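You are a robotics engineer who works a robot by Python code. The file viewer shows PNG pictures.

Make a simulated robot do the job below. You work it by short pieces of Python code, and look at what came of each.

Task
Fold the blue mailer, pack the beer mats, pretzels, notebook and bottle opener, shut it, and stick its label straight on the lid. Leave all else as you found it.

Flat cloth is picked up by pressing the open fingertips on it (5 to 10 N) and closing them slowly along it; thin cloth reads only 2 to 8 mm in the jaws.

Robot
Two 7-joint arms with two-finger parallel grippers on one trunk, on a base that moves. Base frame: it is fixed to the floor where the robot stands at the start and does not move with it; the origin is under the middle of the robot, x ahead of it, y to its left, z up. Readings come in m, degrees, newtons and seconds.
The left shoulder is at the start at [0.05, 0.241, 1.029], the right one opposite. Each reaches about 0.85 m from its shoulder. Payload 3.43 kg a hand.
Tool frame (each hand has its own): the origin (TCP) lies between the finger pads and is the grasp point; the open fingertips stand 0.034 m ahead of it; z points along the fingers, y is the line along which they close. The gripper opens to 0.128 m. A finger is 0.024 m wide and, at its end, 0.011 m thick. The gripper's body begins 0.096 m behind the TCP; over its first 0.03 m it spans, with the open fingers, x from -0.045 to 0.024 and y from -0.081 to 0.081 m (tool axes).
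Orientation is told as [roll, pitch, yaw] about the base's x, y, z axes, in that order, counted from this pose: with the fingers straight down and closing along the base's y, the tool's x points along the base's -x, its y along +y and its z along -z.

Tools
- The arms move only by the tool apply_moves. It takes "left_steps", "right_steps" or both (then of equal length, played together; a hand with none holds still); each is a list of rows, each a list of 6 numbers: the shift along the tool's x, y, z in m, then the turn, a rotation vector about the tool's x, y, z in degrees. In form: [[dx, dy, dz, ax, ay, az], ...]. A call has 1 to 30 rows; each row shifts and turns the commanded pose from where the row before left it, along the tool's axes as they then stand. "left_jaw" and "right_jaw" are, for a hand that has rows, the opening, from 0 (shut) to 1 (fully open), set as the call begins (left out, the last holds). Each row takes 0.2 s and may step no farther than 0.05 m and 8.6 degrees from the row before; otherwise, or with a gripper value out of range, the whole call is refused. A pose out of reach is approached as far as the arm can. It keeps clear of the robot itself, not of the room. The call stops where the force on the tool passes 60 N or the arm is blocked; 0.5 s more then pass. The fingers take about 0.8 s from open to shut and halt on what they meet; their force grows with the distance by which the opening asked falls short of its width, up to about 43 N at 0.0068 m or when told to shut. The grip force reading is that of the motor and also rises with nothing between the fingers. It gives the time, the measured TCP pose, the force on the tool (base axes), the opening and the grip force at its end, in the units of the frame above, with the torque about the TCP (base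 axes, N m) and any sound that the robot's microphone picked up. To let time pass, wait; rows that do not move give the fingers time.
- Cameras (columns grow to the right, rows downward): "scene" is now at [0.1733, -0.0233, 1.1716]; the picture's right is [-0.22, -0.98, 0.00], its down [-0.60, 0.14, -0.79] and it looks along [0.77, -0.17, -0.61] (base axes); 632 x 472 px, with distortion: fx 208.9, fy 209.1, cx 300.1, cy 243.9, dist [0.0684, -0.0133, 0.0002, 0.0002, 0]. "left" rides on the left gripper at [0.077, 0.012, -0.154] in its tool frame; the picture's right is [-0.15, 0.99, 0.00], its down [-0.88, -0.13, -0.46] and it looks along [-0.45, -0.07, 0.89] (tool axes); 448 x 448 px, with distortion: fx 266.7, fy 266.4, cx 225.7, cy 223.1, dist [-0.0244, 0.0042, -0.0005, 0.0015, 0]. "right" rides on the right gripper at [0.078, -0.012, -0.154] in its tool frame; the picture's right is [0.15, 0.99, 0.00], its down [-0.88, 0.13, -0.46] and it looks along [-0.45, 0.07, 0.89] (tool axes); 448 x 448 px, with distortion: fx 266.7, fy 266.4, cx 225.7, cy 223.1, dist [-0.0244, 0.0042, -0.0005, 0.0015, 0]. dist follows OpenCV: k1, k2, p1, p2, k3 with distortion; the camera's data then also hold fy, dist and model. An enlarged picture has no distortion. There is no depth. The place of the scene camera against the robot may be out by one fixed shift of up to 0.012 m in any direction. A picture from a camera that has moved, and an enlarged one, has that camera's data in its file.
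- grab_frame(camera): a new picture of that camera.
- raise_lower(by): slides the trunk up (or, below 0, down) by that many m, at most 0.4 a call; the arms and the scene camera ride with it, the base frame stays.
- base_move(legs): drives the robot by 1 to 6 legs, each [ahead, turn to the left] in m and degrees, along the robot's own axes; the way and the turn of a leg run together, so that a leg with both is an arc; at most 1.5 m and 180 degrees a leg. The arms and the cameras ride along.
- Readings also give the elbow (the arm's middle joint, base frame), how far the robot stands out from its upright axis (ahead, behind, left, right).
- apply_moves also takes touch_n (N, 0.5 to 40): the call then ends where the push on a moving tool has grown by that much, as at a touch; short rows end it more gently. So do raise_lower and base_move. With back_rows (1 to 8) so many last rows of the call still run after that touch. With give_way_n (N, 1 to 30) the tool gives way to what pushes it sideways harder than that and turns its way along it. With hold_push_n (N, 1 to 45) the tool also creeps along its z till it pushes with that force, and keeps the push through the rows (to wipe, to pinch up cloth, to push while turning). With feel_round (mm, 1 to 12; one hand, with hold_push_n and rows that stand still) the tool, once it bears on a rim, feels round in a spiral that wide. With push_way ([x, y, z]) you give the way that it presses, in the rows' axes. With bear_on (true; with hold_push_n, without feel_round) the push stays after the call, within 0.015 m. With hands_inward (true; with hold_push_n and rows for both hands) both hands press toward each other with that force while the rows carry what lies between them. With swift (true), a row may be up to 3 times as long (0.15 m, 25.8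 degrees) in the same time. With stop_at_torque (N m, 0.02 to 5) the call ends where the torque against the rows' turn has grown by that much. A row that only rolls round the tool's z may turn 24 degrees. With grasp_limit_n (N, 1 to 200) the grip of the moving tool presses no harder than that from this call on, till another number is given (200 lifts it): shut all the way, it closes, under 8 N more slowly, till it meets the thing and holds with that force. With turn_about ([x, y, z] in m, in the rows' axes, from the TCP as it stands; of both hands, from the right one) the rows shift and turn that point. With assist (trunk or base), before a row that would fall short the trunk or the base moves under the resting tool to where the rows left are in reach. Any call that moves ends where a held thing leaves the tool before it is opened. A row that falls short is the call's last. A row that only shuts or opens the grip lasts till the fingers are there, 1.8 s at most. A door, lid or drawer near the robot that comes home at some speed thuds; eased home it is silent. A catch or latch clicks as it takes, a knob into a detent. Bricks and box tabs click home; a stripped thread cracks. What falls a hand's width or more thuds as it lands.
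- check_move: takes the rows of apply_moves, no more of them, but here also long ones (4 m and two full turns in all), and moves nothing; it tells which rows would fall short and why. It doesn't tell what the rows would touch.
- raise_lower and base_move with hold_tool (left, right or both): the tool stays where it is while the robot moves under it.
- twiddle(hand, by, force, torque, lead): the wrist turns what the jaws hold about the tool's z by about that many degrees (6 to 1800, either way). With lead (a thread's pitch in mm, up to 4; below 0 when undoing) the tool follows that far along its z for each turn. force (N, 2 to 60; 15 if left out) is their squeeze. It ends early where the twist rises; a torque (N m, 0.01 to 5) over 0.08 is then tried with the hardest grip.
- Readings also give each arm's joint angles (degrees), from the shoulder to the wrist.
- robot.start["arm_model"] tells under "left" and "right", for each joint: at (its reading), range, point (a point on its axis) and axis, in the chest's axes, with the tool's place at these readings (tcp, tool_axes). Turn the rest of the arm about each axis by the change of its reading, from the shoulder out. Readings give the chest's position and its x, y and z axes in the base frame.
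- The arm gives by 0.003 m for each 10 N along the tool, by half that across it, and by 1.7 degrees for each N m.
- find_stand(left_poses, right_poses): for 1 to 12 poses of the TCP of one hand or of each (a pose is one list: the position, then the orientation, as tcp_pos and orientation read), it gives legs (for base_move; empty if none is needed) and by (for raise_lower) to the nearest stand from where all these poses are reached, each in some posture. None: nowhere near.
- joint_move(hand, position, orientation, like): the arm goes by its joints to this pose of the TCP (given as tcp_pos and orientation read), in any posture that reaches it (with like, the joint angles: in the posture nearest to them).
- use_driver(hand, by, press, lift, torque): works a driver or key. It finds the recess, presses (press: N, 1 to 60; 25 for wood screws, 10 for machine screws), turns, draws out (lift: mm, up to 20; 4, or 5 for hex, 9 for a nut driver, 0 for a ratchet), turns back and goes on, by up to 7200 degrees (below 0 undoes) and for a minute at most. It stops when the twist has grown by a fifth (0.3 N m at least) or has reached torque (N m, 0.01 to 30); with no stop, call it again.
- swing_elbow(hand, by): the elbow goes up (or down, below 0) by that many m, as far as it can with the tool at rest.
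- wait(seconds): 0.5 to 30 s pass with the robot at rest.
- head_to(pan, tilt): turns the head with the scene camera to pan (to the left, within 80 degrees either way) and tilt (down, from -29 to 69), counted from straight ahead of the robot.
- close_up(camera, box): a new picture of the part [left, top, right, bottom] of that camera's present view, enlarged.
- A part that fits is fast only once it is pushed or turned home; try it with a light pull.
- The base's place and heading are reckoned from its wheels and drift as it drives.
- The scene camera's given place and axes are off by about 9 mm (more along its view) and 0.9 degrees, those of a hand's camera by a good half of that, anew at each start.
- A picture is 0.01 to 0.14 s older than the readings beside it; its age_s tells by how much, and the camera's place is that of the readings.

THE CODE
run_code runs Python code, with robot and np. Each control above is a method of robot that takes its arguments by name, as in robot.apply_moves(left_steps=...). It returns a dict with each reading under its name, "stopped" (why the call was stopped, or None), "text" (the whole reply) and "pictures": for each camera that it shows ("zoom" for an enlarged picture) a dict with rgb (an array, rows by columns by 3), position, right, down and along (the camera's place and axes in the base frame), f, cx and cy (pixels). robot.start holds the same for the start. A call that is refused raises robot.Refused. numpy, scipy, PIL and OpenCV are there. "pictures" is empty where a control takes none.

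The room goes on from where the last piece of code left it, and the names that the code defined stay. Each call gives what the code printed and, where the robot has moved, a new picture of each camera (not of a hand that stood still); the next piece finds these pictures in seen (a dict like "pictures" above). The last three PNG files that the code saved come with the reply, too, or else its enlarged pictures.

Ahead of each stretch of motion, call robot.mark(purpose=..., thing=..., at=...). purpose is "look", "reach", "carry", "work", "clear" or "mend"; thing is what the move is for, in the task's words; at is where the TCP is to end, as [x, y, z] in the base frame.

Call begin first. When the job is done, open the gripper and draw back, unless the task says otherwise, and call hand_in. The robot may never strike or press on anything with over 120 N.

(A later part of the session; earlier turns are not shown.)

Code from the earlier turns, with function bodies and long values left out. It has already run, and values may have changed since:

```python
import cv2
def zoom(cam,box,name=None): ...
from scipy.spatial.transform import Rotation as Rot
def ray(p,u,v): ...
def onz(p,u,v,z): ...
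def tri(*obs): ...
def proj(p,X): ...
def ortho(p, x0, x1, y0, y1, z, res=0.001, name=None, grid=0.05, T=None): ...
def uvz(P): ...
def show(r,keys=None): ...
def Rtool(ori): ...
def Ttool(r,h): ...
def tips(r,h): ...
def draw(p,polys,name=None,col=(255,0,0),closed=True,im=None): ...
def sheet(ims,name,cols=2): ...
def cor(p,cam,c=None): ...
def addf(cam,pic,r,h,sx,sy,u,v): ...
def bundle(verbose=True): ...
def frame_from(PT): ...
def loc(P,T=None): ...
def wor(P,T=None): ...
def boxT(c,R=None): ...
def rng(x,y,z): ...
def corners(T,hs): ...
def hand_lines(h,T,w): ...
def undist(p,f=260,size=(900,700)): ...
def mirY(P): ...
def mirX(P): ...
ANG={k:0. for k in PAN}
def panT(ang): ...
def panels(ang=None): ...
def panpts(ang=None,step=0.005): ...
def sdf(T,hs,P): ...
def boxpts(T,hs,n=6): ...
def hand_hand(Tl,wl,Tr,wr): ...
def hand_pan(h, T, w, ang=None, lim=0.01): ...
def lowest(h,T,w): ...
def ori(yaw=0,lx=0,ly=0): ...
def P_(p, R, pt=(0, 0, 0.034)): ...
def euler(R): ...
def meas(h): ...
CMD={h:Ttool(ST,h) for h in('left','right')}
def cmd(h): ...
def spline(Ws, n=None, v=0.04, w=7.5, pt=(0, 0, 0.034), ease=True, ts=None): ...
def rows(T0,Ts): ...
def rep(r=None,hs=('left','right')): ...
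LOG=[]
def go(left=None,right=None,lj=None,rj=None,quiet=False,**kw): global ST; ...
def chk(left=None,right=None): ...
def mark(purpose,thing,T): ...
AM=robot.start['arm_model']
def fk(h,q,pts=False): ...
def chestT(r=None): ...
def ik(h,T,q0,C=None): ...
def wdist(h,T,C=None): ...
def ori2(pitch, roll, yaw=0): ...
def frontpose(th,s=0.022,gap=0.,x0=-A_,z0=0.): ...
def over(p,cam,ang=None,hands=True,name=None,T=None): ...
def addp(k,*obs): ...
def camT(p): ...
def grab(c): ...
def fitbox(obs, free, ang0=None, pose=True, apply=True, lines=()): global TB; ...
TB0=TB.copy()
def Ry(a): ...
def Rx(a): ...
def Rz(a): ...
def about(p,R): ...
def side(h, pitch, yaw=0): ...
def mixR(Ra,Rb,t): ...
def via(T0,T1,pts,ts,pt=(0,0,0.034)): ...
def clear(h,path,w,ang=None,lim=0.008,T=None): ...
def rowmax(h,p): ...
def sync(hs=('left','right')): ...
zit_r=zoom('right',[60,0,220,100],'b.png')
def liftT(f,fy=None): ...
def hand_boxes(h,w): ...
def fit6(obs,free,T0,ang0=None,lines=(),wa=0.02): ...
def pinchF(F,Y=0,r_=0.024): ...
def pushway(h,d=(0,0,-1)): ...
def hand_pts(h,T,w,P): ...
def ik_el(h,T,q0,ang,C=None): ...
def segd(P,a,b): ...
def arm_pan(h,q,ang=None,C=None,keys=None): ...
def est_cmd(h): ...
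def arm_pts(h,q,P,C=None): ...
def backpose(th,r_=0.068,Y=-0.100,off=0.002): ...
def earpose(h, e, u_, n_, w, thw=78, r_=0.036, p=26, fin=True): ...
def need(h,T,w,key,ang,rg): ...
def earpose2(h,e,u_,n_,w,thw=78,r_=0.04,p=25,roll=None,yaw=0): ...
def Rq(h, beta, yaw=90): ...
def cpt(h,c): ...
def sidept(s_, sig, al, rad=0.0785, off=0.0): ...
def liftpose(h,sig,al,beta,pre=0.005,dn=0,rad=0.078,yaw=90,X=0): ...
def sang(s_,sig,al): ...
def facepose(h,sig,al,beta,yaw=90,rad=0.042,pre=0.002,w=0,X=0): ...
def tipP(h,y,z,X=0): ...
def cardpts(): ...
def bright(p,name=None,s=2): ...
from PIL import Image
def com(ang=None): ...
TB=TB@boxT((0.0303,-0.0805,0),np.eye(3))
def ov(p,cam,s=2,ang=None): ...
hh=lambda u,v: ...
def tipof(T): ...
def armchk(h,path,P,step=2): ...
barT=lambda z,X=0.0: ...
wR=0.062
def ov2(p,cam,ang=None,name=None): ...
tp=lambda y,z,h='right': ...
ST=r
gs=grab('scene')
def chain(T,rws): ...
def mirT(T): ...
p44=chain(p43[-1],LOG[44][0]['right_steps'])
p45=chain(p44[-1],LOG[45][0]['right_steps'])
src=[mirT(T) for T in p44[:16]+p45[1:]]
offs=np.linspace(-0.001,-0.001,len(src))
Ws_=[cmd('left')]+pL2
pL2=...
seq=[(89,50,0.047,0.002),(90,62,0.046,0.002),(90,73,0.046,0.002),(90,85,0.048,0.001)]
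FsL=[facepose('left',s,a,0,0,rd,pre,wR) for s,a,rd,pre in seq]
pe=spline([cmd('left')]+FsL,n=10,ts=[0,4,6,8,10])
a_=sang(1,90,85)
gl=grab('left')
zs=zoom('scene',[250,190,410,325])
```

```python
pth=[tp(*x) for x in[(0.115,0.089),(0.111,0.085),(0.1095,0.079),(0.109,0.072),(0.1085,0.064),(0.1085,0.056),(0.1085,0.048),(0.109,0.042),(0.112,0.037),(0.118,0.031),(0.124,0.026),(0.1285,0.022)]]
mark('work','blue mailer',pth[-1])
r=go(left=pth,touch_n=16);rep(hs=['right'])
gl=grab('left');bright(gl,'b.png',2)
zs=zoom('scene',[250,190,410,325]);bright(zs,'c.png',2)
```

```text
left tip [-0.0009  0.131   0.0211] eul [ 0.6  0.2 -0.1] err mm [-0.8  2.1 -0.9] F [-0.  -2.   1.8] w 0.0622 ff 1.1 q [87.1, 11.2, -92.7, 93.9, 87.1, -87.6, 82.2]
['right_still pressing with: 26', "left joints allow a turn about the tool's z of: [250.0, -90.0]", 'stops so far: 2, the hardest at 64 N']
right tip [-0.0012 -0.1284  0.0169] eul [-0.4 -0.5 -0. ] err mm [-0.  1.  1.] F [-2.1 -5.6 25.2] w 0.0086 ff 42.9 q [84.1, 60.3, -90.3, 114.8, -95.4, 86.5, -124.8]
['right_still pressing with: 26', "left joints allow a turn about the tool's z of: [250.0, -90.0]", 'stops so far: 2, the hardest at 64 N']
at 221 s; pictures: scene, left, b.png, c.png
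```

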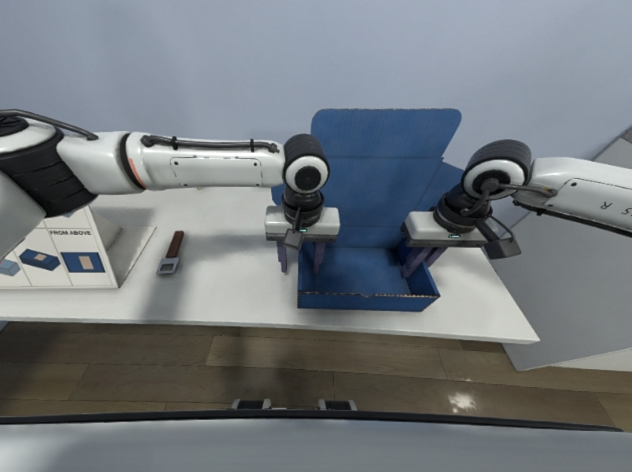

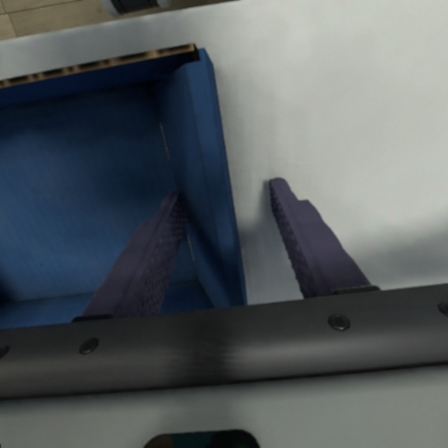

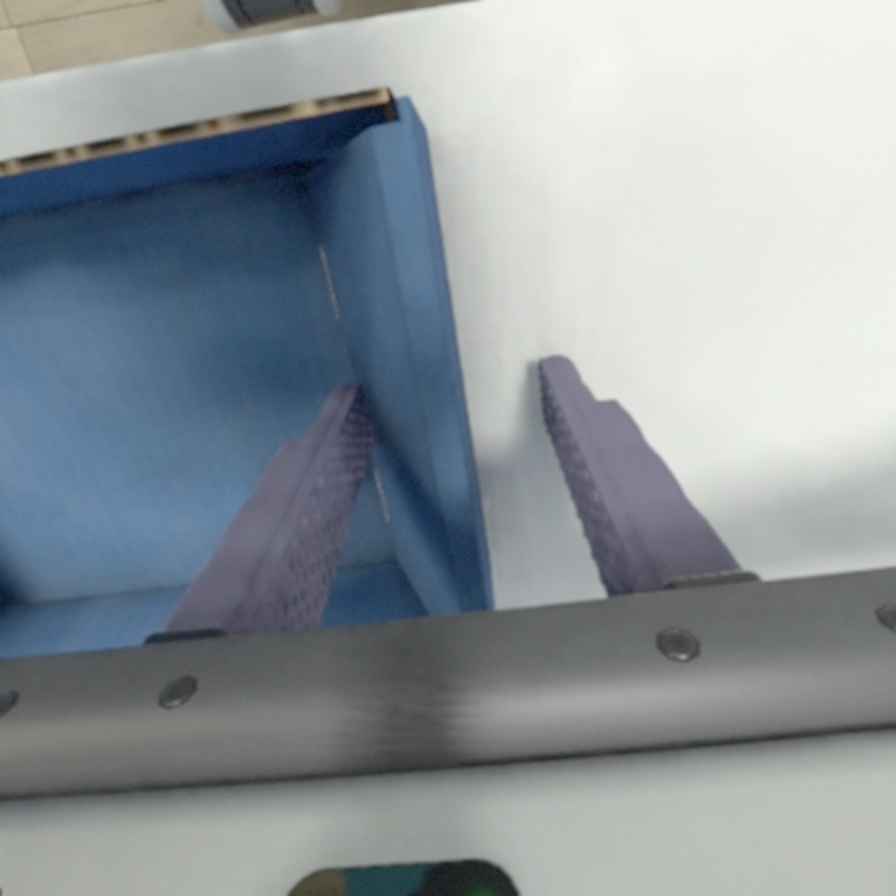

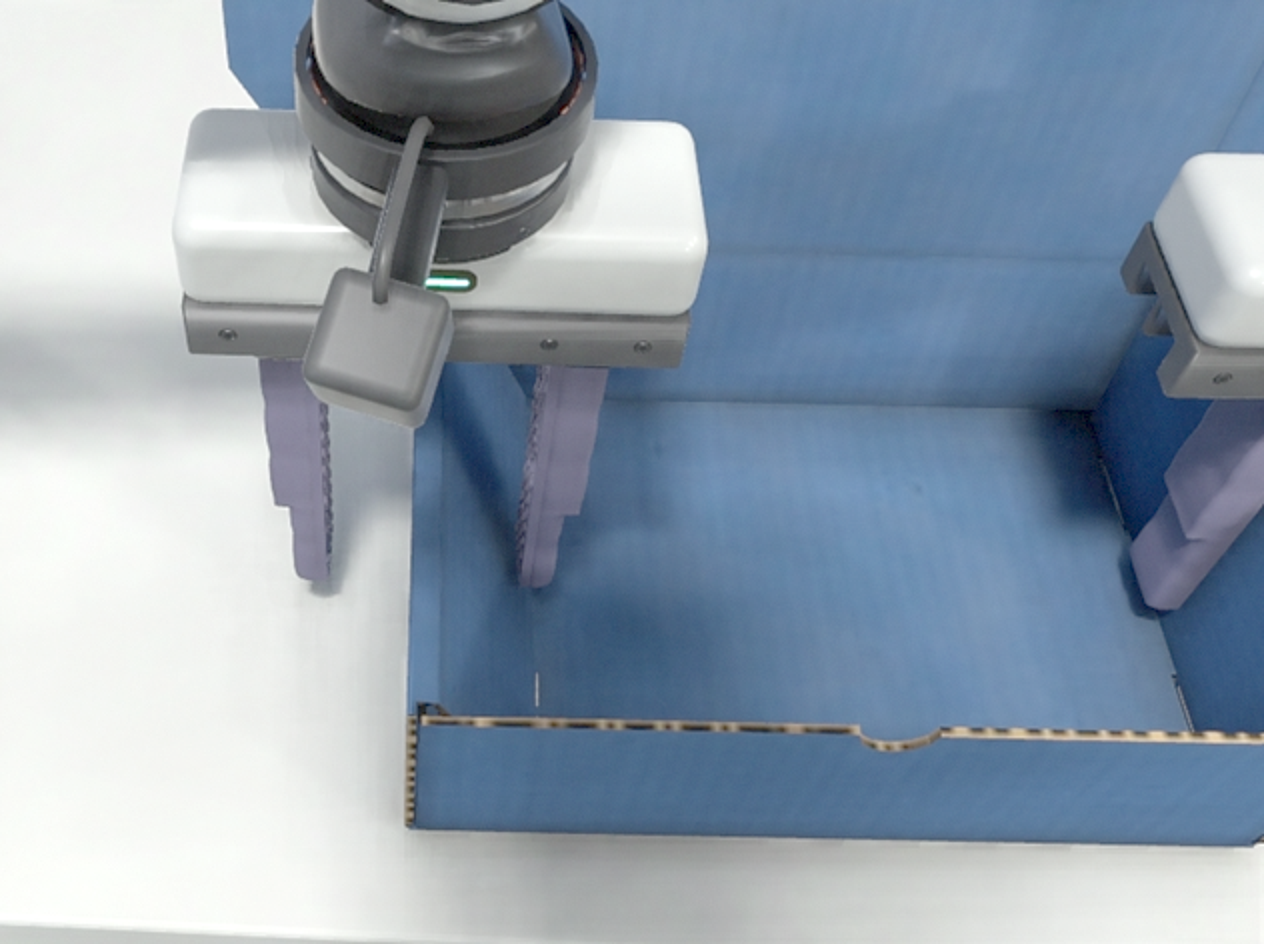

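```python
mark('work','blue mailer',tp(0.1295,0.008))
r=go(left=[cmd('left')],lj=0.0,grasp_limit_n=200)
if r['left_gripper_width']>0.0105:
    r=go(left=[cmd('left')]*3)
if r['left_gripper_width']<0.0105 and 'click, click' not in r['text']:
    sync(['left']);c0=cmd('left')
    pth=[c0]+[boxT((0,0,-0.003*k),np.eye(3))@c0 for k in range(1,6)]
    r=go(left=pth,lj=0.0,grasp_limit_n=18,touch_n=38)
rep(hs=['right'])
zs=zoom('scene',[280,230,350,310]);bright(zs,'c.png',2)
```

```text
left tip [-0.001   0.135   0.0235] eul [0.4 0.4 0.1] err mm [-0.8  6.2  1.5] F [-1.6  7.2  6.3] w 0.0087 ff 42.7 q [87.1, 11.8, -92.4, 94.2, 87.3, -87.8, 82.1]
['left_mean force: [0.08, -1.05, 2.94]', 'right_mean force: [-1.58, -1.37, 24.7]', 'right_still pressing with: 26', "left joints allow a turn about the tool's z of: [250.0, -90.0]", 'stops so far: 2, the hardest at 64 N']
left tip [0.0012 0.135  0.0149] eul [ 0.6 -0.3  0.3] err mm [ 1.8 -0.1  6.4] F [-0.6 11.3 22.6] w 0.0097 ff 17.3 q [86.3, 11.7, -93.0, 94.1, 86.0, -87.3, 82.3]
['right_still pressing with: 26', "left joints allow a turn about the tool's z of: [250.0, -90.0]", 'heard: click, click', 'stops so far: 2, the hardest at 64 N']
right tip [-0.0002 -0.125   0.0164] eul [-0.2 -0.3 -0. ] err mm [1.1 4.3 0.5] F [-0.5  1.4 27.1] w 0.0086 ff 42.5 q [84.0, 59.8, -90.3, 114.4, -95.4, 86.3, -124.8]
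['right_still pressing with: 26', "left joints allow a turn about the tool's z of: [250.0, -90.0]", 'heard: click, click', 'stops so far: 2, the hardest at 64 N']
at 224 s; pictures: scene, right, left, c.png
```

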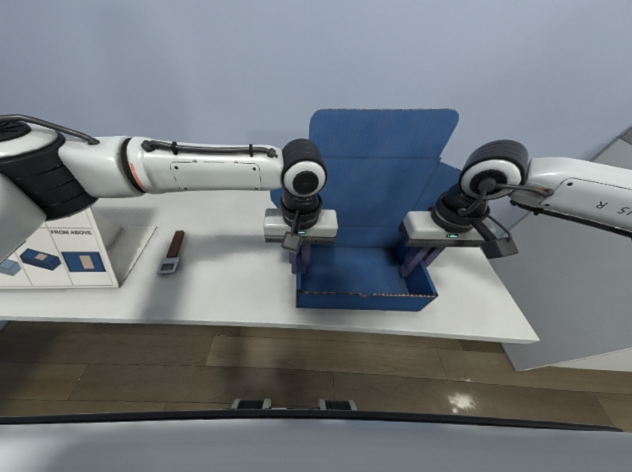

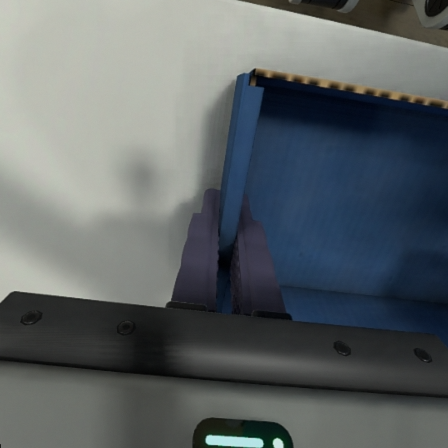

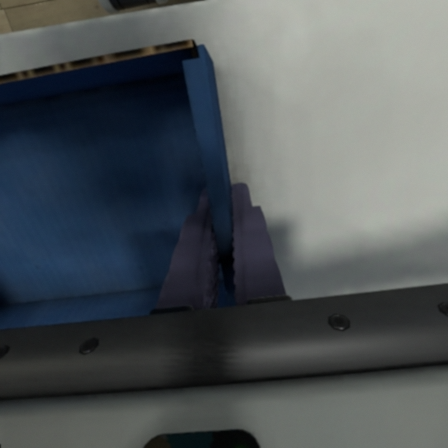

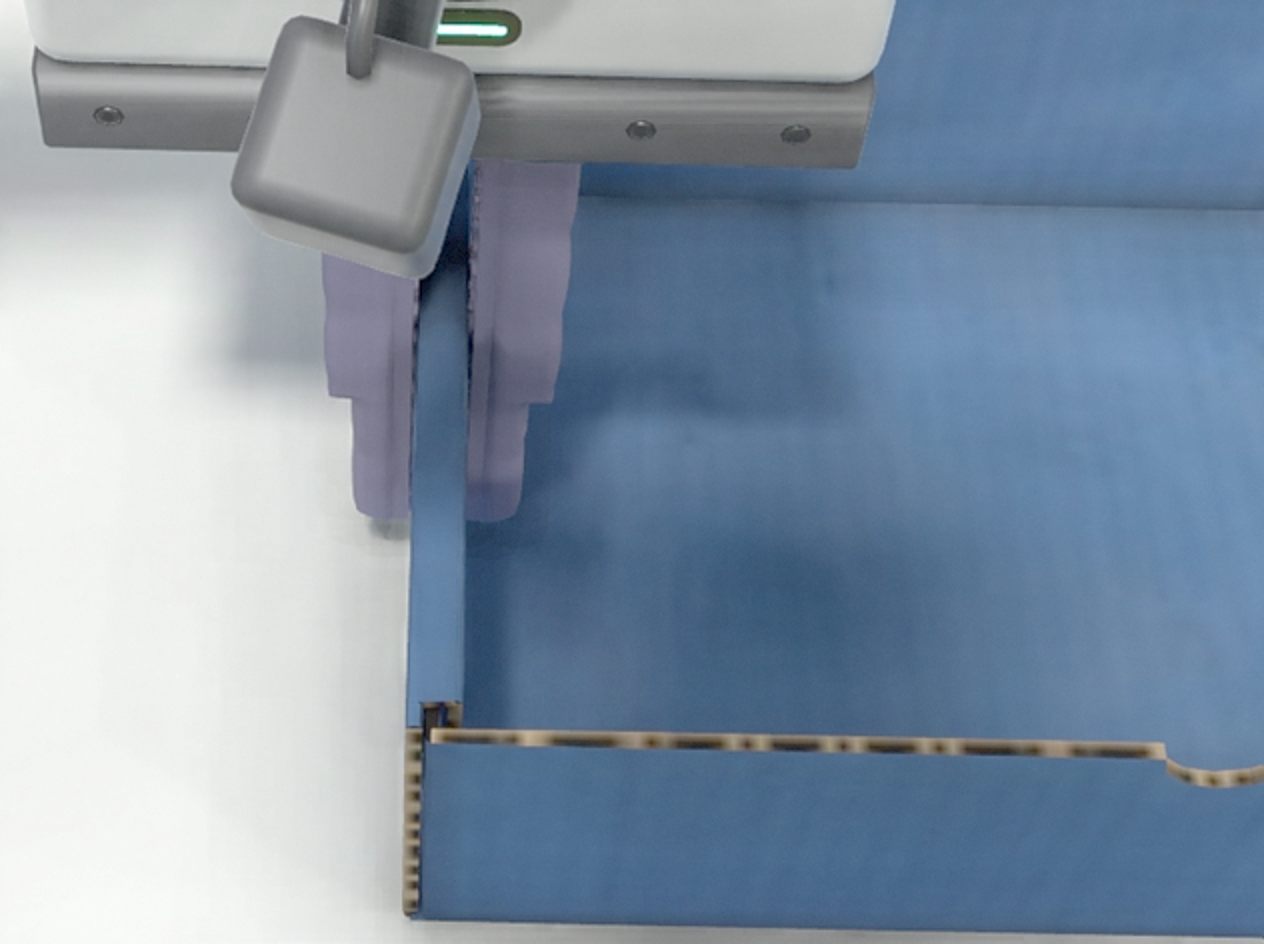

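```python
ANG.update(SL=90,ML=90,IL=90,EFL=90,EBL=90)
print(robot.start['text'][:1800])
p0=robot.start['pictures']['scene']
Image.fromarray(p0['rgb']).resize((1264,944),Image.LANCZOS).save('a.png')
im=ortho(cor(p0,'scene'),-0.3,0.6,-0.45,1.2,-0.003,res=0.0015,grid=0.1,T=TB0);Image.fromarray(im).save('b.png')
print(np.round(np.linalg.inv(TB0)@TB,3))
```

```text
time_s: 0.0
left_tcp_pos: [0.4892, 0.1389, 0.993]
left_orientation: [0.0, 0.0, -0.1]
left_wrist_force: [0.9, 0.5, -1.5]
left_moment: [0.0, 0.02, -0.03]
left_gripper_width: 0.128
left_finger_force: 0.1
left_joint angles: [102.7, 25.6, -71.7, 80.1, 98.1, -115.2, 58.1]
left_elbow: [0.3287, 0.3567, 1.0964]
right_tcp_pos: [0.3346, -0.162, 0.9961]
right_orientation: [0.0, 0.1, 0.0]
right_wrist_force: [-0.5, 0.9, 0.4]
right_moment: [-0.03, 0.03, 0.0]
right_gripper_width: 0.1279
right_finger_force: 0.0
right_joint angles: [104.0, 39.9, -64.4, 115.4, -63.3, 115.2, -95.9]
right_elbow: [0.2893, -0.4255, 1.0976]
trunk travel left (down, up): [-0.2, 0.201]
robot x, y, heading: [0.0003, 0.0008, 0.1]
stands out: [0.536, 0.28, 0.429, 0.495]
chest position: [0.0, -0.0001, 1.0283]
chest axes: [[1.0, 0.0, 0.0], [0.0, 1.0, 0.0], [0.0, 0.0, 1.0]]
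head pan, tilt: [-12.7, 37.9]
[[ 1.    -0.024  0.    -0.025]
 [ 0.024  1.     0.    -0.01 ]
 [ 0.     0.     1.     0.   ]
 [ 0.     0.     0.     1.   ]]
at 224 s; pictures: a.png, b.png
```

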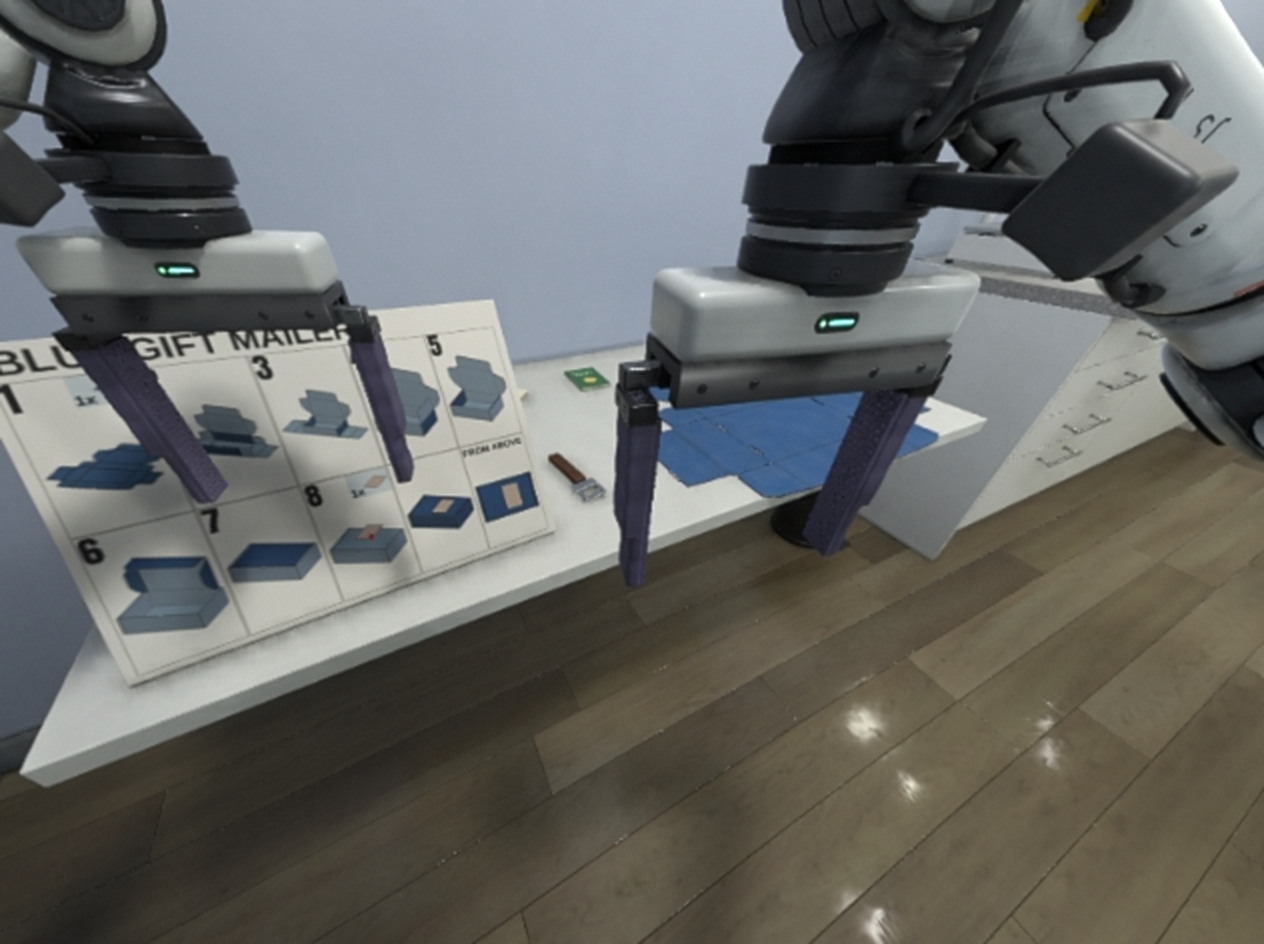

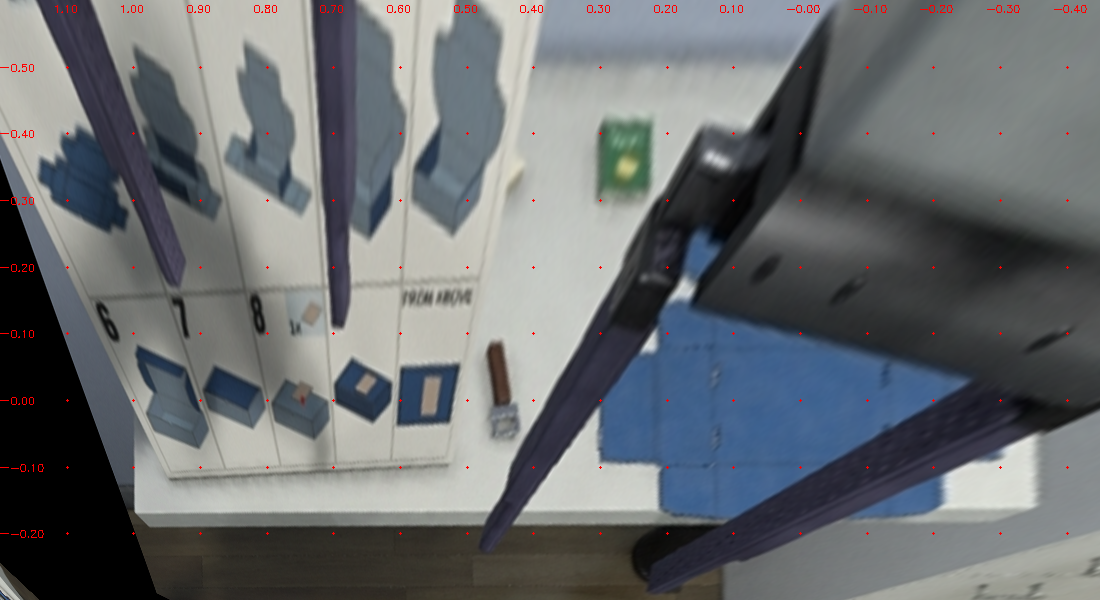

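```python
ims=[]
for i in range(len(LOG)):
    r_=LOG[i][2];print(i,list(r_['pictures'].keys()),end='; ')
zA=zoom('scene',[60,150,130,202]);zB=zoom('scene',[170,150,290,240]);zC=zoom('scene',[135,220,215,285]);zD=zoom('scene',[50,225,120,285])
sheet([z['rgb'] for z in(zA,zB,zC,zD)],'a.png')
print({k:(np.round(v,3).tolist() if not isinstance(v,str) else v) for k,v in AM['left'].items()})
```

```text
0 []; 1 []; 2 []; 3 []; 4 []; 5 []; 6 []; 7 []; 8 []; 9 []; 10 []; 11 []; 12 []; 13 []; 14 []; 15 []; 16 []; 17 []; 18 []; 19 []; 20 []; 21 []; 22 []; 23 []; 24 []; 25 []; 26 []; 27 []; 28 []; 29 []; 30 []; 31 []; 32 []; 33 []; 34 []; 35 []; 36 []; 37 []; 38 []; 39 []; 40 []; 41 []; 42 []; 43 []; 44 []; 45 []; 46 []; 47 []; 48 []; 49 []; 50 []; 51 []; 52 []; 53 []; 54 []; 55 []; 56 []; 57 []; 58 []; 59 []; 60 []; 61 []; 62 []; 63 []; 64 []; 65 []; 66 []; 67 []; 68 []; 69 []; 70 []; 71 []; 72 []; 73 []; 74 []; 75 []; 76 []; 77 []; 78 []; 79 []; 80 []; 81 []; Traceback (most recent call last):
  File "code154", line 6, in <module>
    print({k:(np.round(v,3).tolist() if not isinstance(v,str) else v) for k,v in AM['left'].items()})
              ~~~~~~~~^^^^^
numpy._core._exceptions._UFuncOutputCastingError: Cannot cast ufunc 'multiply' output from dtype('float64') to dtype('bool') with casting rule 'same_kind'
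at 224 s; pictures: a.png
```

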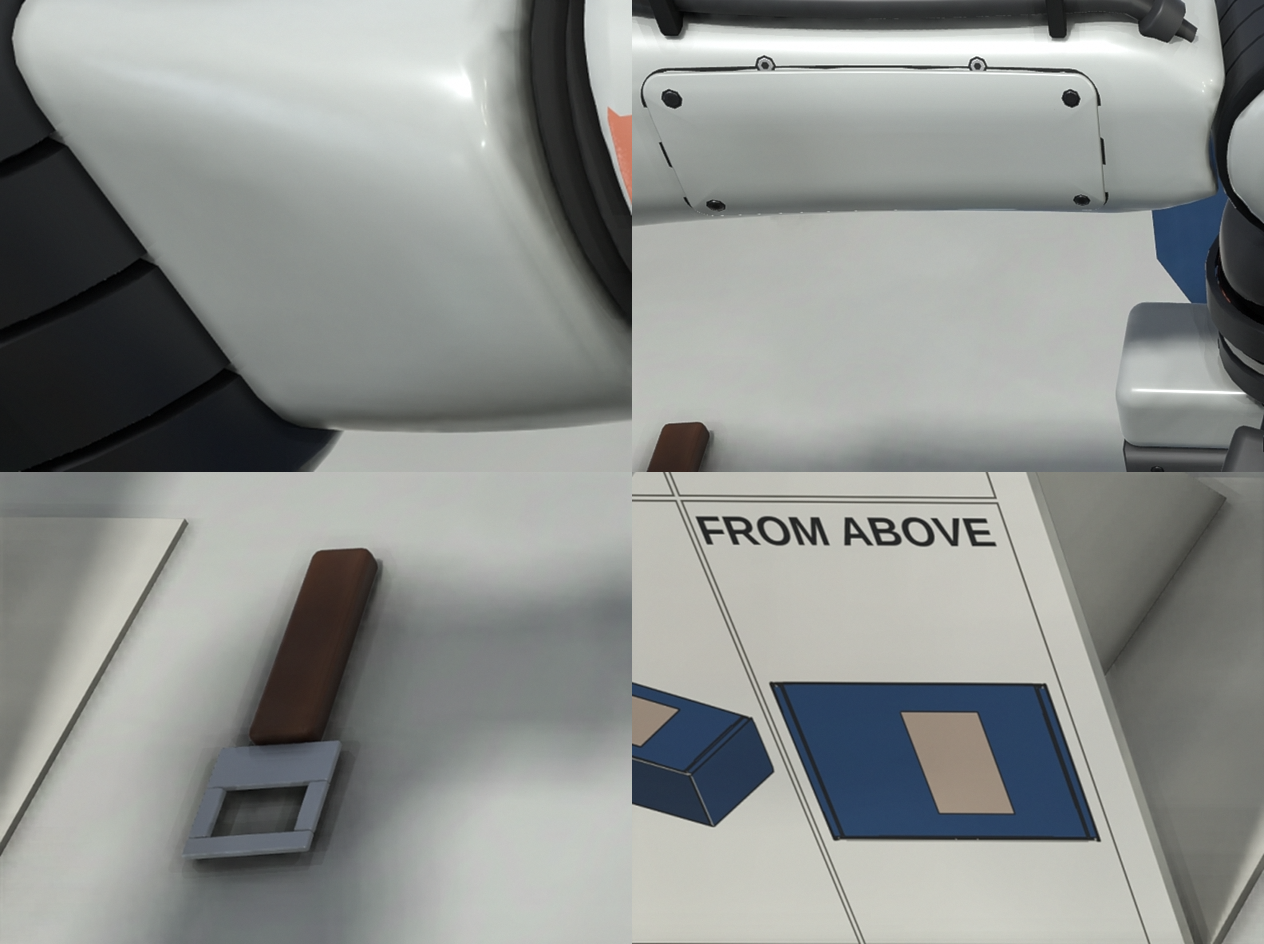

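```python
H=cv2.getPerspectiveTransform(np.float32([(770,683),(1046,685),(1099,841),(835,839)]),np.float32([(0.0885,0.136),(0.0885,-0.136),(-0.0885,-0.136),(-0.0885,0.136)]))
Lc_=cv2.perspectiveTransform(np.float32([[(901,712),(979,712),(1014,814),(940,813)]]),H)[0];print(Lc_.round(4),Lc_.mean(0).round(4))
print(AM['left']['range'],AM['left']['point'],AM['left']['axis'],AM['left']['at'])
im=ortho(cor(gs,'scene'),-0.2,0.58,0.1,1.05,0.012,res=0.001,grid=0.05,T=TB0);Image.fromarray(im).save('a.png')
im=ortho(cor(zit_r,'right'),0.1,0.58,0.1,1.05,0.012,res=0.001,grid=0.05,T=TB0);Image.fromarray(im).save('b.png')
Image.fromarray(zit_r['rgb']).save('c.png')
```

```text
[[ 0.0577  0.0175]
 [ 0.0584 -0.0602]
 [-0.0574 -0.0583]
 [-0.0569  0.0172]] [ 0.0005 -0.021 ]
[[-66.0, 170.0], [-23.0, 147.0], [-147.0, 147.0], [2.0, 144.0], [-164.0, 164.0], [-115.0, 115.0], [-172.0, 172.0]] [[0.05, 0.1767, 0.0], [0.05, 0.2411, 0.0], [0.1318, 0.2813, 0.0184], [0.3294, 0.358, 0.0694], [0.3914, 0.2956, 0.1127], [0.4889, 0.1388, 0.1994], [0.4889, 0.1388, 0.1444]] [[0.0, -1.0, 0.0], [-0.2197, 0.0, 0.9756], [-0.8798, -0.432, -0.1981], [0.3411, -0.2837, -0.8962], [-0.4778, 0.7687, -0.4252], [-0.8493, -0.5278, 0.0002], [0.0002, 0.0, 1.0]] [102.69, 25.6, -71.66, 80.07, 98.06, -115.17, 58.15]
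at 224 s; pictures: a.png, b.png, c.png
```

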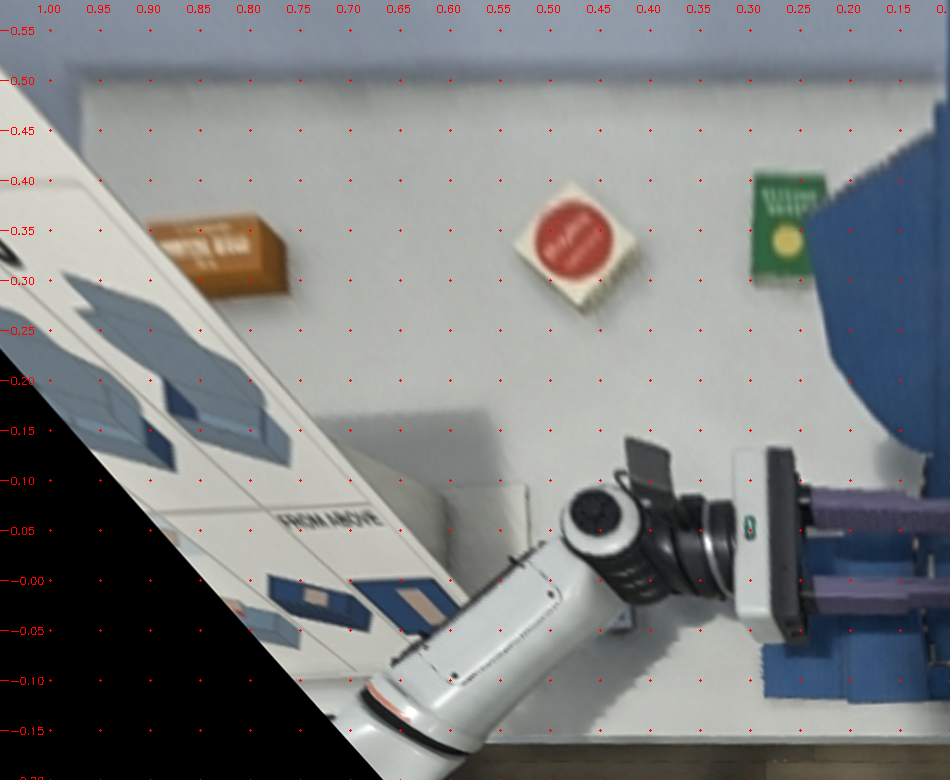

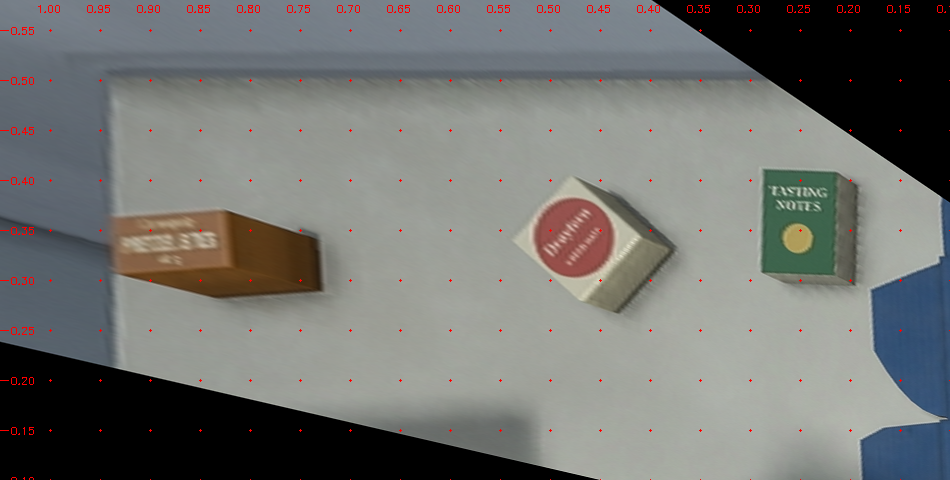

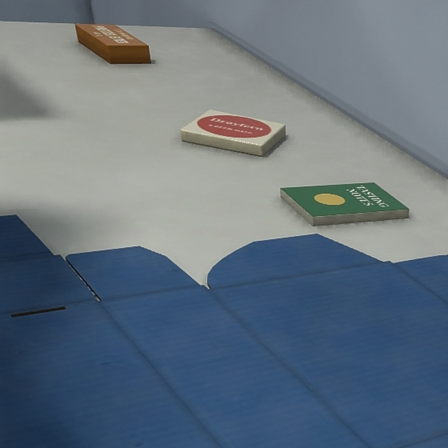

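```python
TB=TB@boxT((0,0.005,0),np.eye(3))
C_now=np.linalg.inv(TB0)@TB@chestT();print(np.round(C_now,3))
# everything below in the table frame TB0
def chestAt(x,y,hd,z=0.447): return boxT((x,y,z),Rz(hd))
card0=wor(cardpts(),np.linalg.inv(TB0)@TB)
TBn=np.linalg.inv(TB0)@TB@boxT((0,0.11,0),np.eye(3))
lidP=np.vstack([wor(P,TBn) for k,P in panpts({'B':85}).items() if k in('Lid','T','DL','DR')])[::5]
def leanR(yaw,lean): # yaw about z, then lean about the jaw axis; lean>0: wrist toward the camera side
    return Rz(yaw)@ori(0,-lean,0)
def test(C,T,q0,h='left'):
    q,e=ik(h,T,q0,C);PP=wor(fk(h,q,True)[1],C)
    return q,(round(e,1),round(wdist(h,T,C),3),'card',arm_pts(h,q,card0,C),'lid',arm_pts(h,q,lidP,C),'elb',PP[3].round(2).tolist(),q.round(0).tolist())
for hd in(-88,-65):
    C=chestAt(-0.443,0.60 if hd==-88 else 0.50,hd);print(hd,wor(AM['left']['point'][1],C).round(3))
    q=np.array([90,60,-90,60,90,-90,60.])
    for nm,p,R in[('mats',(0.338,0.475,0.002),leanR(-45,12)),('pretz',(0.322,0.83,0.004),leanR(-90,-15)),('note',(0.355,0.26,0.0),leanR(0,22)),('open',(0.04,0.457,0),leanR(0,0)),('box',(-0.01,0.05,0.004),leanR(-90,12))]:
        q_,o=test(C,P_(p,R),q);print(' ',nm,o)
# sweep of the present arm postures during the turn
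for h in('left','right'):
    q=np.array(ST[h+'_joint angles']);T=np.linalg.inv(TB0)@TB@boxT((0,0.11,0),np.eye(3))@meas(h)
    q,_=ik(h,T,q,C_now)
    print(h,[(a,arm_pts(h,q,lidP,chestAt(-0.443,0.119,1.6-a)),arm_pts(h,q,card0,chestAt(-0.443,0.119,1.6-a))) for a in range(0,91,15)],[(y,arm_pts(h,q,lidP,chestAt(-0.443,y,-88)),arm_pts(h,q,card0,chestAt(-0.443,y,-88))) for y in(0.2,0.3,0.4,0.5,0.6)])
```

```text
[[ 0.999 -0.033 -0.004 -0.444]
 [ 0.033  0.999  0.002  0.119]
 [ 0.004 -0.002  1.     0.326]
 [ 0.     0.     0.     1.   ]]
-88 [-0.2    0.558  0.447]
  mats (0.0, 0.532, 'card', 0.109, 'lid', 0.25, 'elb', [0.1, 0.64, 0.45], [77.0, 106.0, -124.0, 66.0, 120.0, -38.0, -10.0])
  pretz (0.0, 0.589, 'card', 0.06, 'lid', 0.375, 'elb', [0.06, 0.73, 0.4], [101.0, 125.0, -139.0, 39.0, 102.0, -61.0, -85.0])
  note (0.0, 0.578, 'card', 0.078, 'lid', 0.111, 'elb', [0.09, 0.47, 0.39], [58.0, 73.0, -90.0, 46.0, 82.0, -52.0, 70.0])
  open (0.0, 0.315, 'card', 0.015, 'lid', 0.106, 'elb', [0.09, 0.67, 0.48], [68.0, 113.0, -117.0, 125.0, 66.0, -48.0, 108.0])
  box (0.0, 0.522, 'card', 0.133, 'lid', 0.031, 'elb', [0.04, 0.38, 0.38], [71.0, 54.0, -94.0, 70.0, 82.0, -57.0, 17.0])
-65 [-0.203  0.557  0.447]
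  mats (0.0, 0.535, 'card', 0.089, 'lid', 0.25, 'elb', [0.09, 0.66, 0.43], [66.0, 87.0, -103.0, 65.0, 108.0, -44.0, -7.0])
  pretz (0.0, 0.592, 'card', 0.089, 'lid', 0.359, 'elb', [0.08, 0.68, 0.43], [46.0, 89.0, -125.0, 36.0, 148.0, -51.0, -95.0])
  note (0.0, 0.579, 'card', 0.06, 'lid', 0.107, 'elb', [0.09, 0.48, 0.37], [69.0, 52.0, -95.0, 45.0, 74.0, -56.0, 68.0])
  open (0.0, 0.317, 'card', 0.006, 'lid', 0.106, 'elb', [0.07, 0.7, 0.44], [70.0, 96.0, -111.0, 125.0, 65.0, -56.0, 102.0])
  box (0.0, 0.522, 'card', 0.117, 'lid', 0.031, 'elb', [0.04, 0.39, 0.36], [72.0, 33.0, -94.0, 70.0, 77.0, -61.0, 16.0])
left [(0, 0.077, 0.178), (15, 0.064, 0.162), (30, 0.064, 0.223), (45, 0.053, 0.332), (60, 0.055, 0.409), (75, 0.101, 0.455), (90, 0.203, 0.508)] [(0.2, 0.155, 0.442), (0.3, 0.124, 0.371), (0.4, 0.121, 0.314), (0.5, 0.119, 0.269), (0.6, 0.134, 0.225)]
right [(0, 0.081, 0.519), (15, 0.164, 0.628), (30, 0.252, 0.729), (45, 0.358, 0.817), (60, 0.467, 0.851), (75, 0.571, 0.844), (90, 0.667, 0.827)] [(0.2, 0.645, 0.787), (0.3, 0.634, 0.745), (0.4, 0.631, 0.714), (0.5, 0.628, 0.695), (0.6, 0.626, 0.649)]
at 224 s; pictures: none, as the robot has not moved
```

```python
est_cmd('right');cl,cr=cmd('left'),cmd('right')
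print(np.round(tipof(cl),4),np.round(tipof(cr),4),np.round(tipof(meas('left')),4),np.round(tipof(meas('right')),4))
def upto(h,z): T=meas(h).copy();T[2,3]+=z;return T
D=0.11;S=lambda y,z=0:boxT((0,y,z),np.eye(3))
pl=spline([cl,S(0.004)@upto('left',0.001),S(D/2)@upto('left',0.003),S(D)@upto('left',0.0)],n=8,ts=[0,1.2,4,7])
pr=spline([cr,S(0.004)@upto('right',0.001),S(D/2)@upto('right',0.003),S(D)@upto('right',0.0)],n=8,ts=[0,1.2,4,7])
mark('carry','blue mailer',pl[-1])
r=go(pl,pr)
TB=TB@S(D)
mark('clear','blue mailer',S(0,0.115)@cmd('left'))
r=go([cmd('left')],[cmd('right')],lj=0.034,rj=0.034,grasp_limit_n=200)
zs=zoom('scene',[215,190,405,330]);bright(zs,'c.png',2)
```

```text
[-0.001   0.13    0.0085] [ 0.0001 -0.131   0.0029] [0.0012 0.13   0.0149] [-0.0002 -0.13    0.0164]
left tip [0.0018 0.2364 0.0159] eul [ 0.6 -0.4 -0.1] err mm [ 0.4 -3.6  1. ] F [-1.7  2.8  9.2] w 0.0095 ff 15.5 q [87.4, 30.9, -94.5, 107.2, 85.7, -85.5, 75.9]
right tip [-0.002  -0.0248  0.0159] eul [-0.6 -0.4 -0.4] err mm [-1.9 -4.5 -0.5] F [ 1.4 -4.5  0. ] w 0.0086 ff 43.0 q [83.4, 42.1, -89.7, 112.9, -96.6, 88.5, -108.0]
["left joints allow a turn about the tool's z of: [240.0, -90.0]", "right joints allow a turn about the tool's z of: [280.0, -60.0]", 'stops so far: 2, the hardest at 64 N']
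left tip [0.0014 0.1267 0.0163] eul [ 0.9 -0.3  0.4] err mm [ 0.2 -3.5  1.4] F [-0.6 -0.3  0.1] w 0.034 ff 0.1 q [87.5, 30.7, -94.5, 107.2, 85.7, -85.9, 76.6]
right tip [-0.0011 -0.1333  0.0159] eul [-0.4  0.1  0.1] err mm [-0.7 -3.2 -0.5] F [ 0.8  0.6 -0.1] w 0.0336 ff 0.1 q [83.4, 42.0, -89.6, 112.5, -96.1, 88.5, -109.0]
['left_mean force: [-0.08, 0.06, -0.26]', 'right_mean force: [0.3, 0.15, -0.06]', "left joints allow a turn about the tool's z of: [240.0, -90.0]", "right joints allow a turn about the tool's z of: [280.0, -60.0]", 'stops so far: 2, the hardest at 64 N']
at 227 s; pictures: scene, right, left, c.png
```

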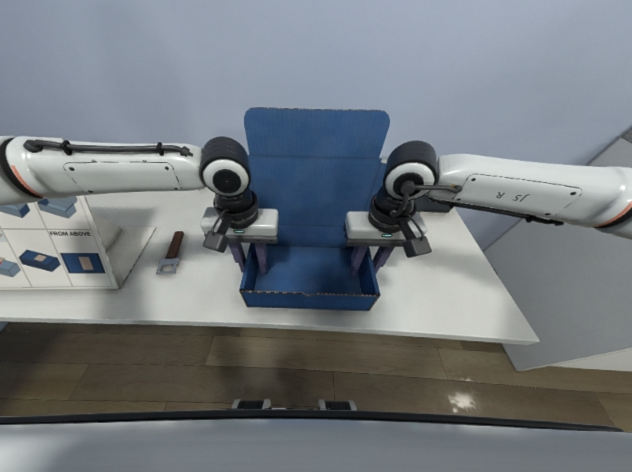

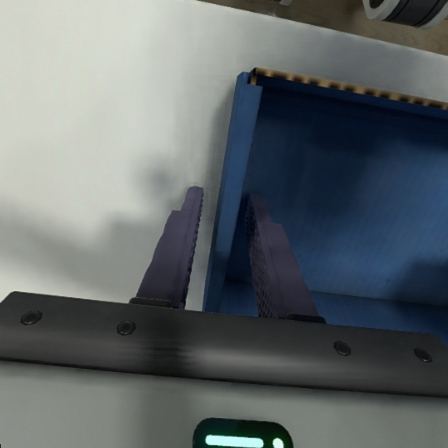

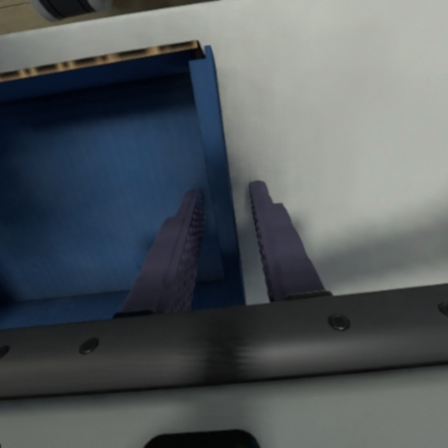

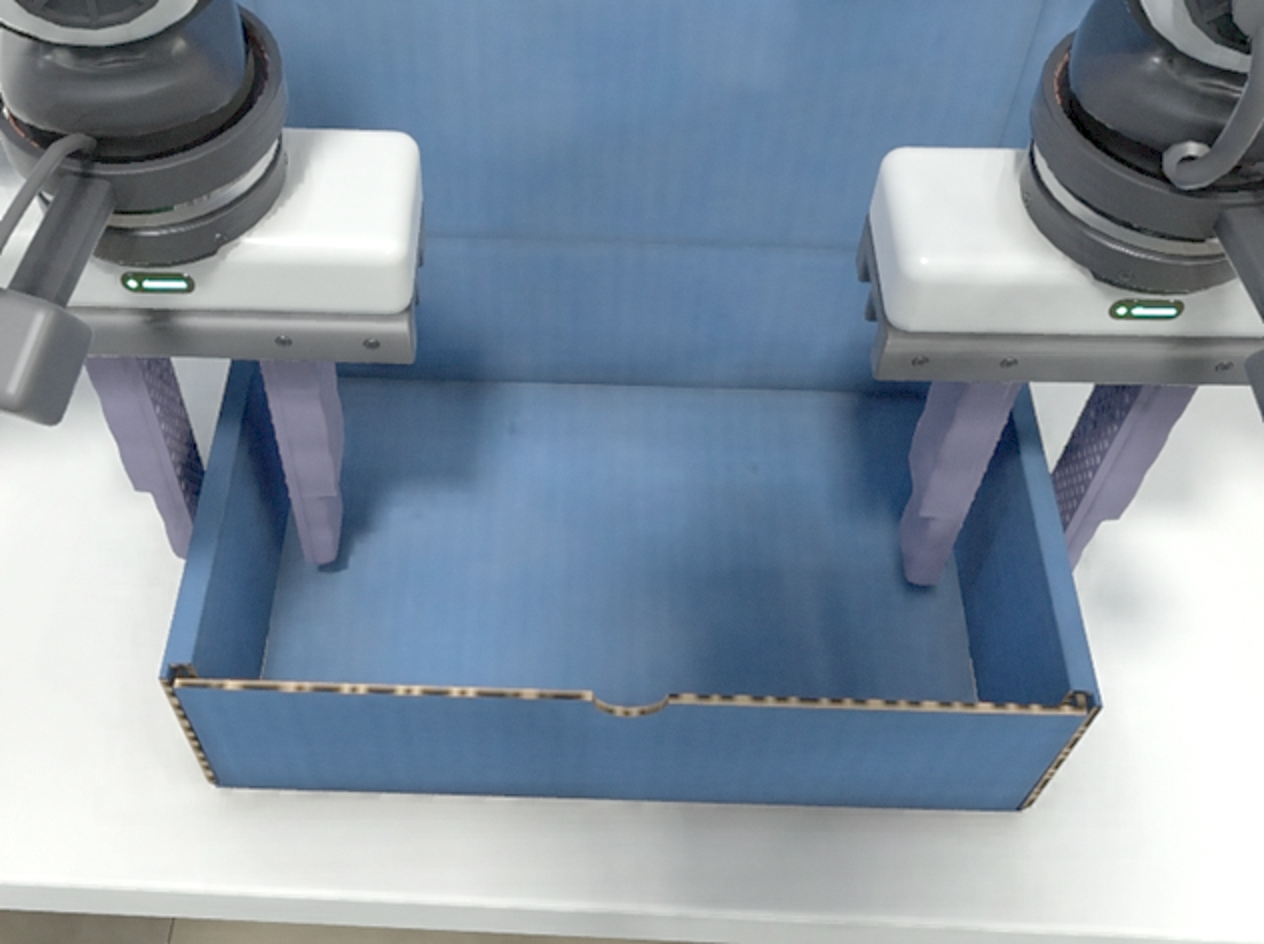

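```python
up=ST['trunk travel left (down, up)'][1];print(up)
r=robot.raise_lower(by=float(min(up-0.002,0.118)));ST=r
for h in CMD:CMD[h]=Ttool(r,h)
rep();print(r['trunk travel left (down, up)'],r['chest position'])
gs=grab('scene');gl=grab('left');gr=grab('right')
zs=zoom('scene',[230,230,400,360]);bright(zs,'a.png',2)
sheet([bright(gl),bright(gr)],'b.png');im=Image.open('b.png');im.resize((im.width*3//2,im.height*3//2),Image.BICUBIC).save('b.png')
```

```text
0.121
left tip [0.0022 0.1265 0.1331] eul [ 0.9 -0.3  0.3] err mm [0. 0. 0.] F [ 0.6 -0.5  0.5] w 0.034 ff 0.0 q [87.3, 30.8, -94.6, 107.4, 85.5, -85.8, 76.7]
right tip [-0.0026 -0.1332  0.1339] eul [-0.4  0.7 -0. ] err mm [0. 0. 0.] F [0.2 0.8 0. ] w 0.0336 ff 0.0 q [82.9, 41.7, -89.4, 111.8, -96.0, 88.8, -109.4]
['stops so far: 2, the hardest at 64 N']
[-0.398, 0.003] [0.3469, -0.5424, 1.2273]
at 229 s; pictures: scene, right, left, a.png, b.png
```

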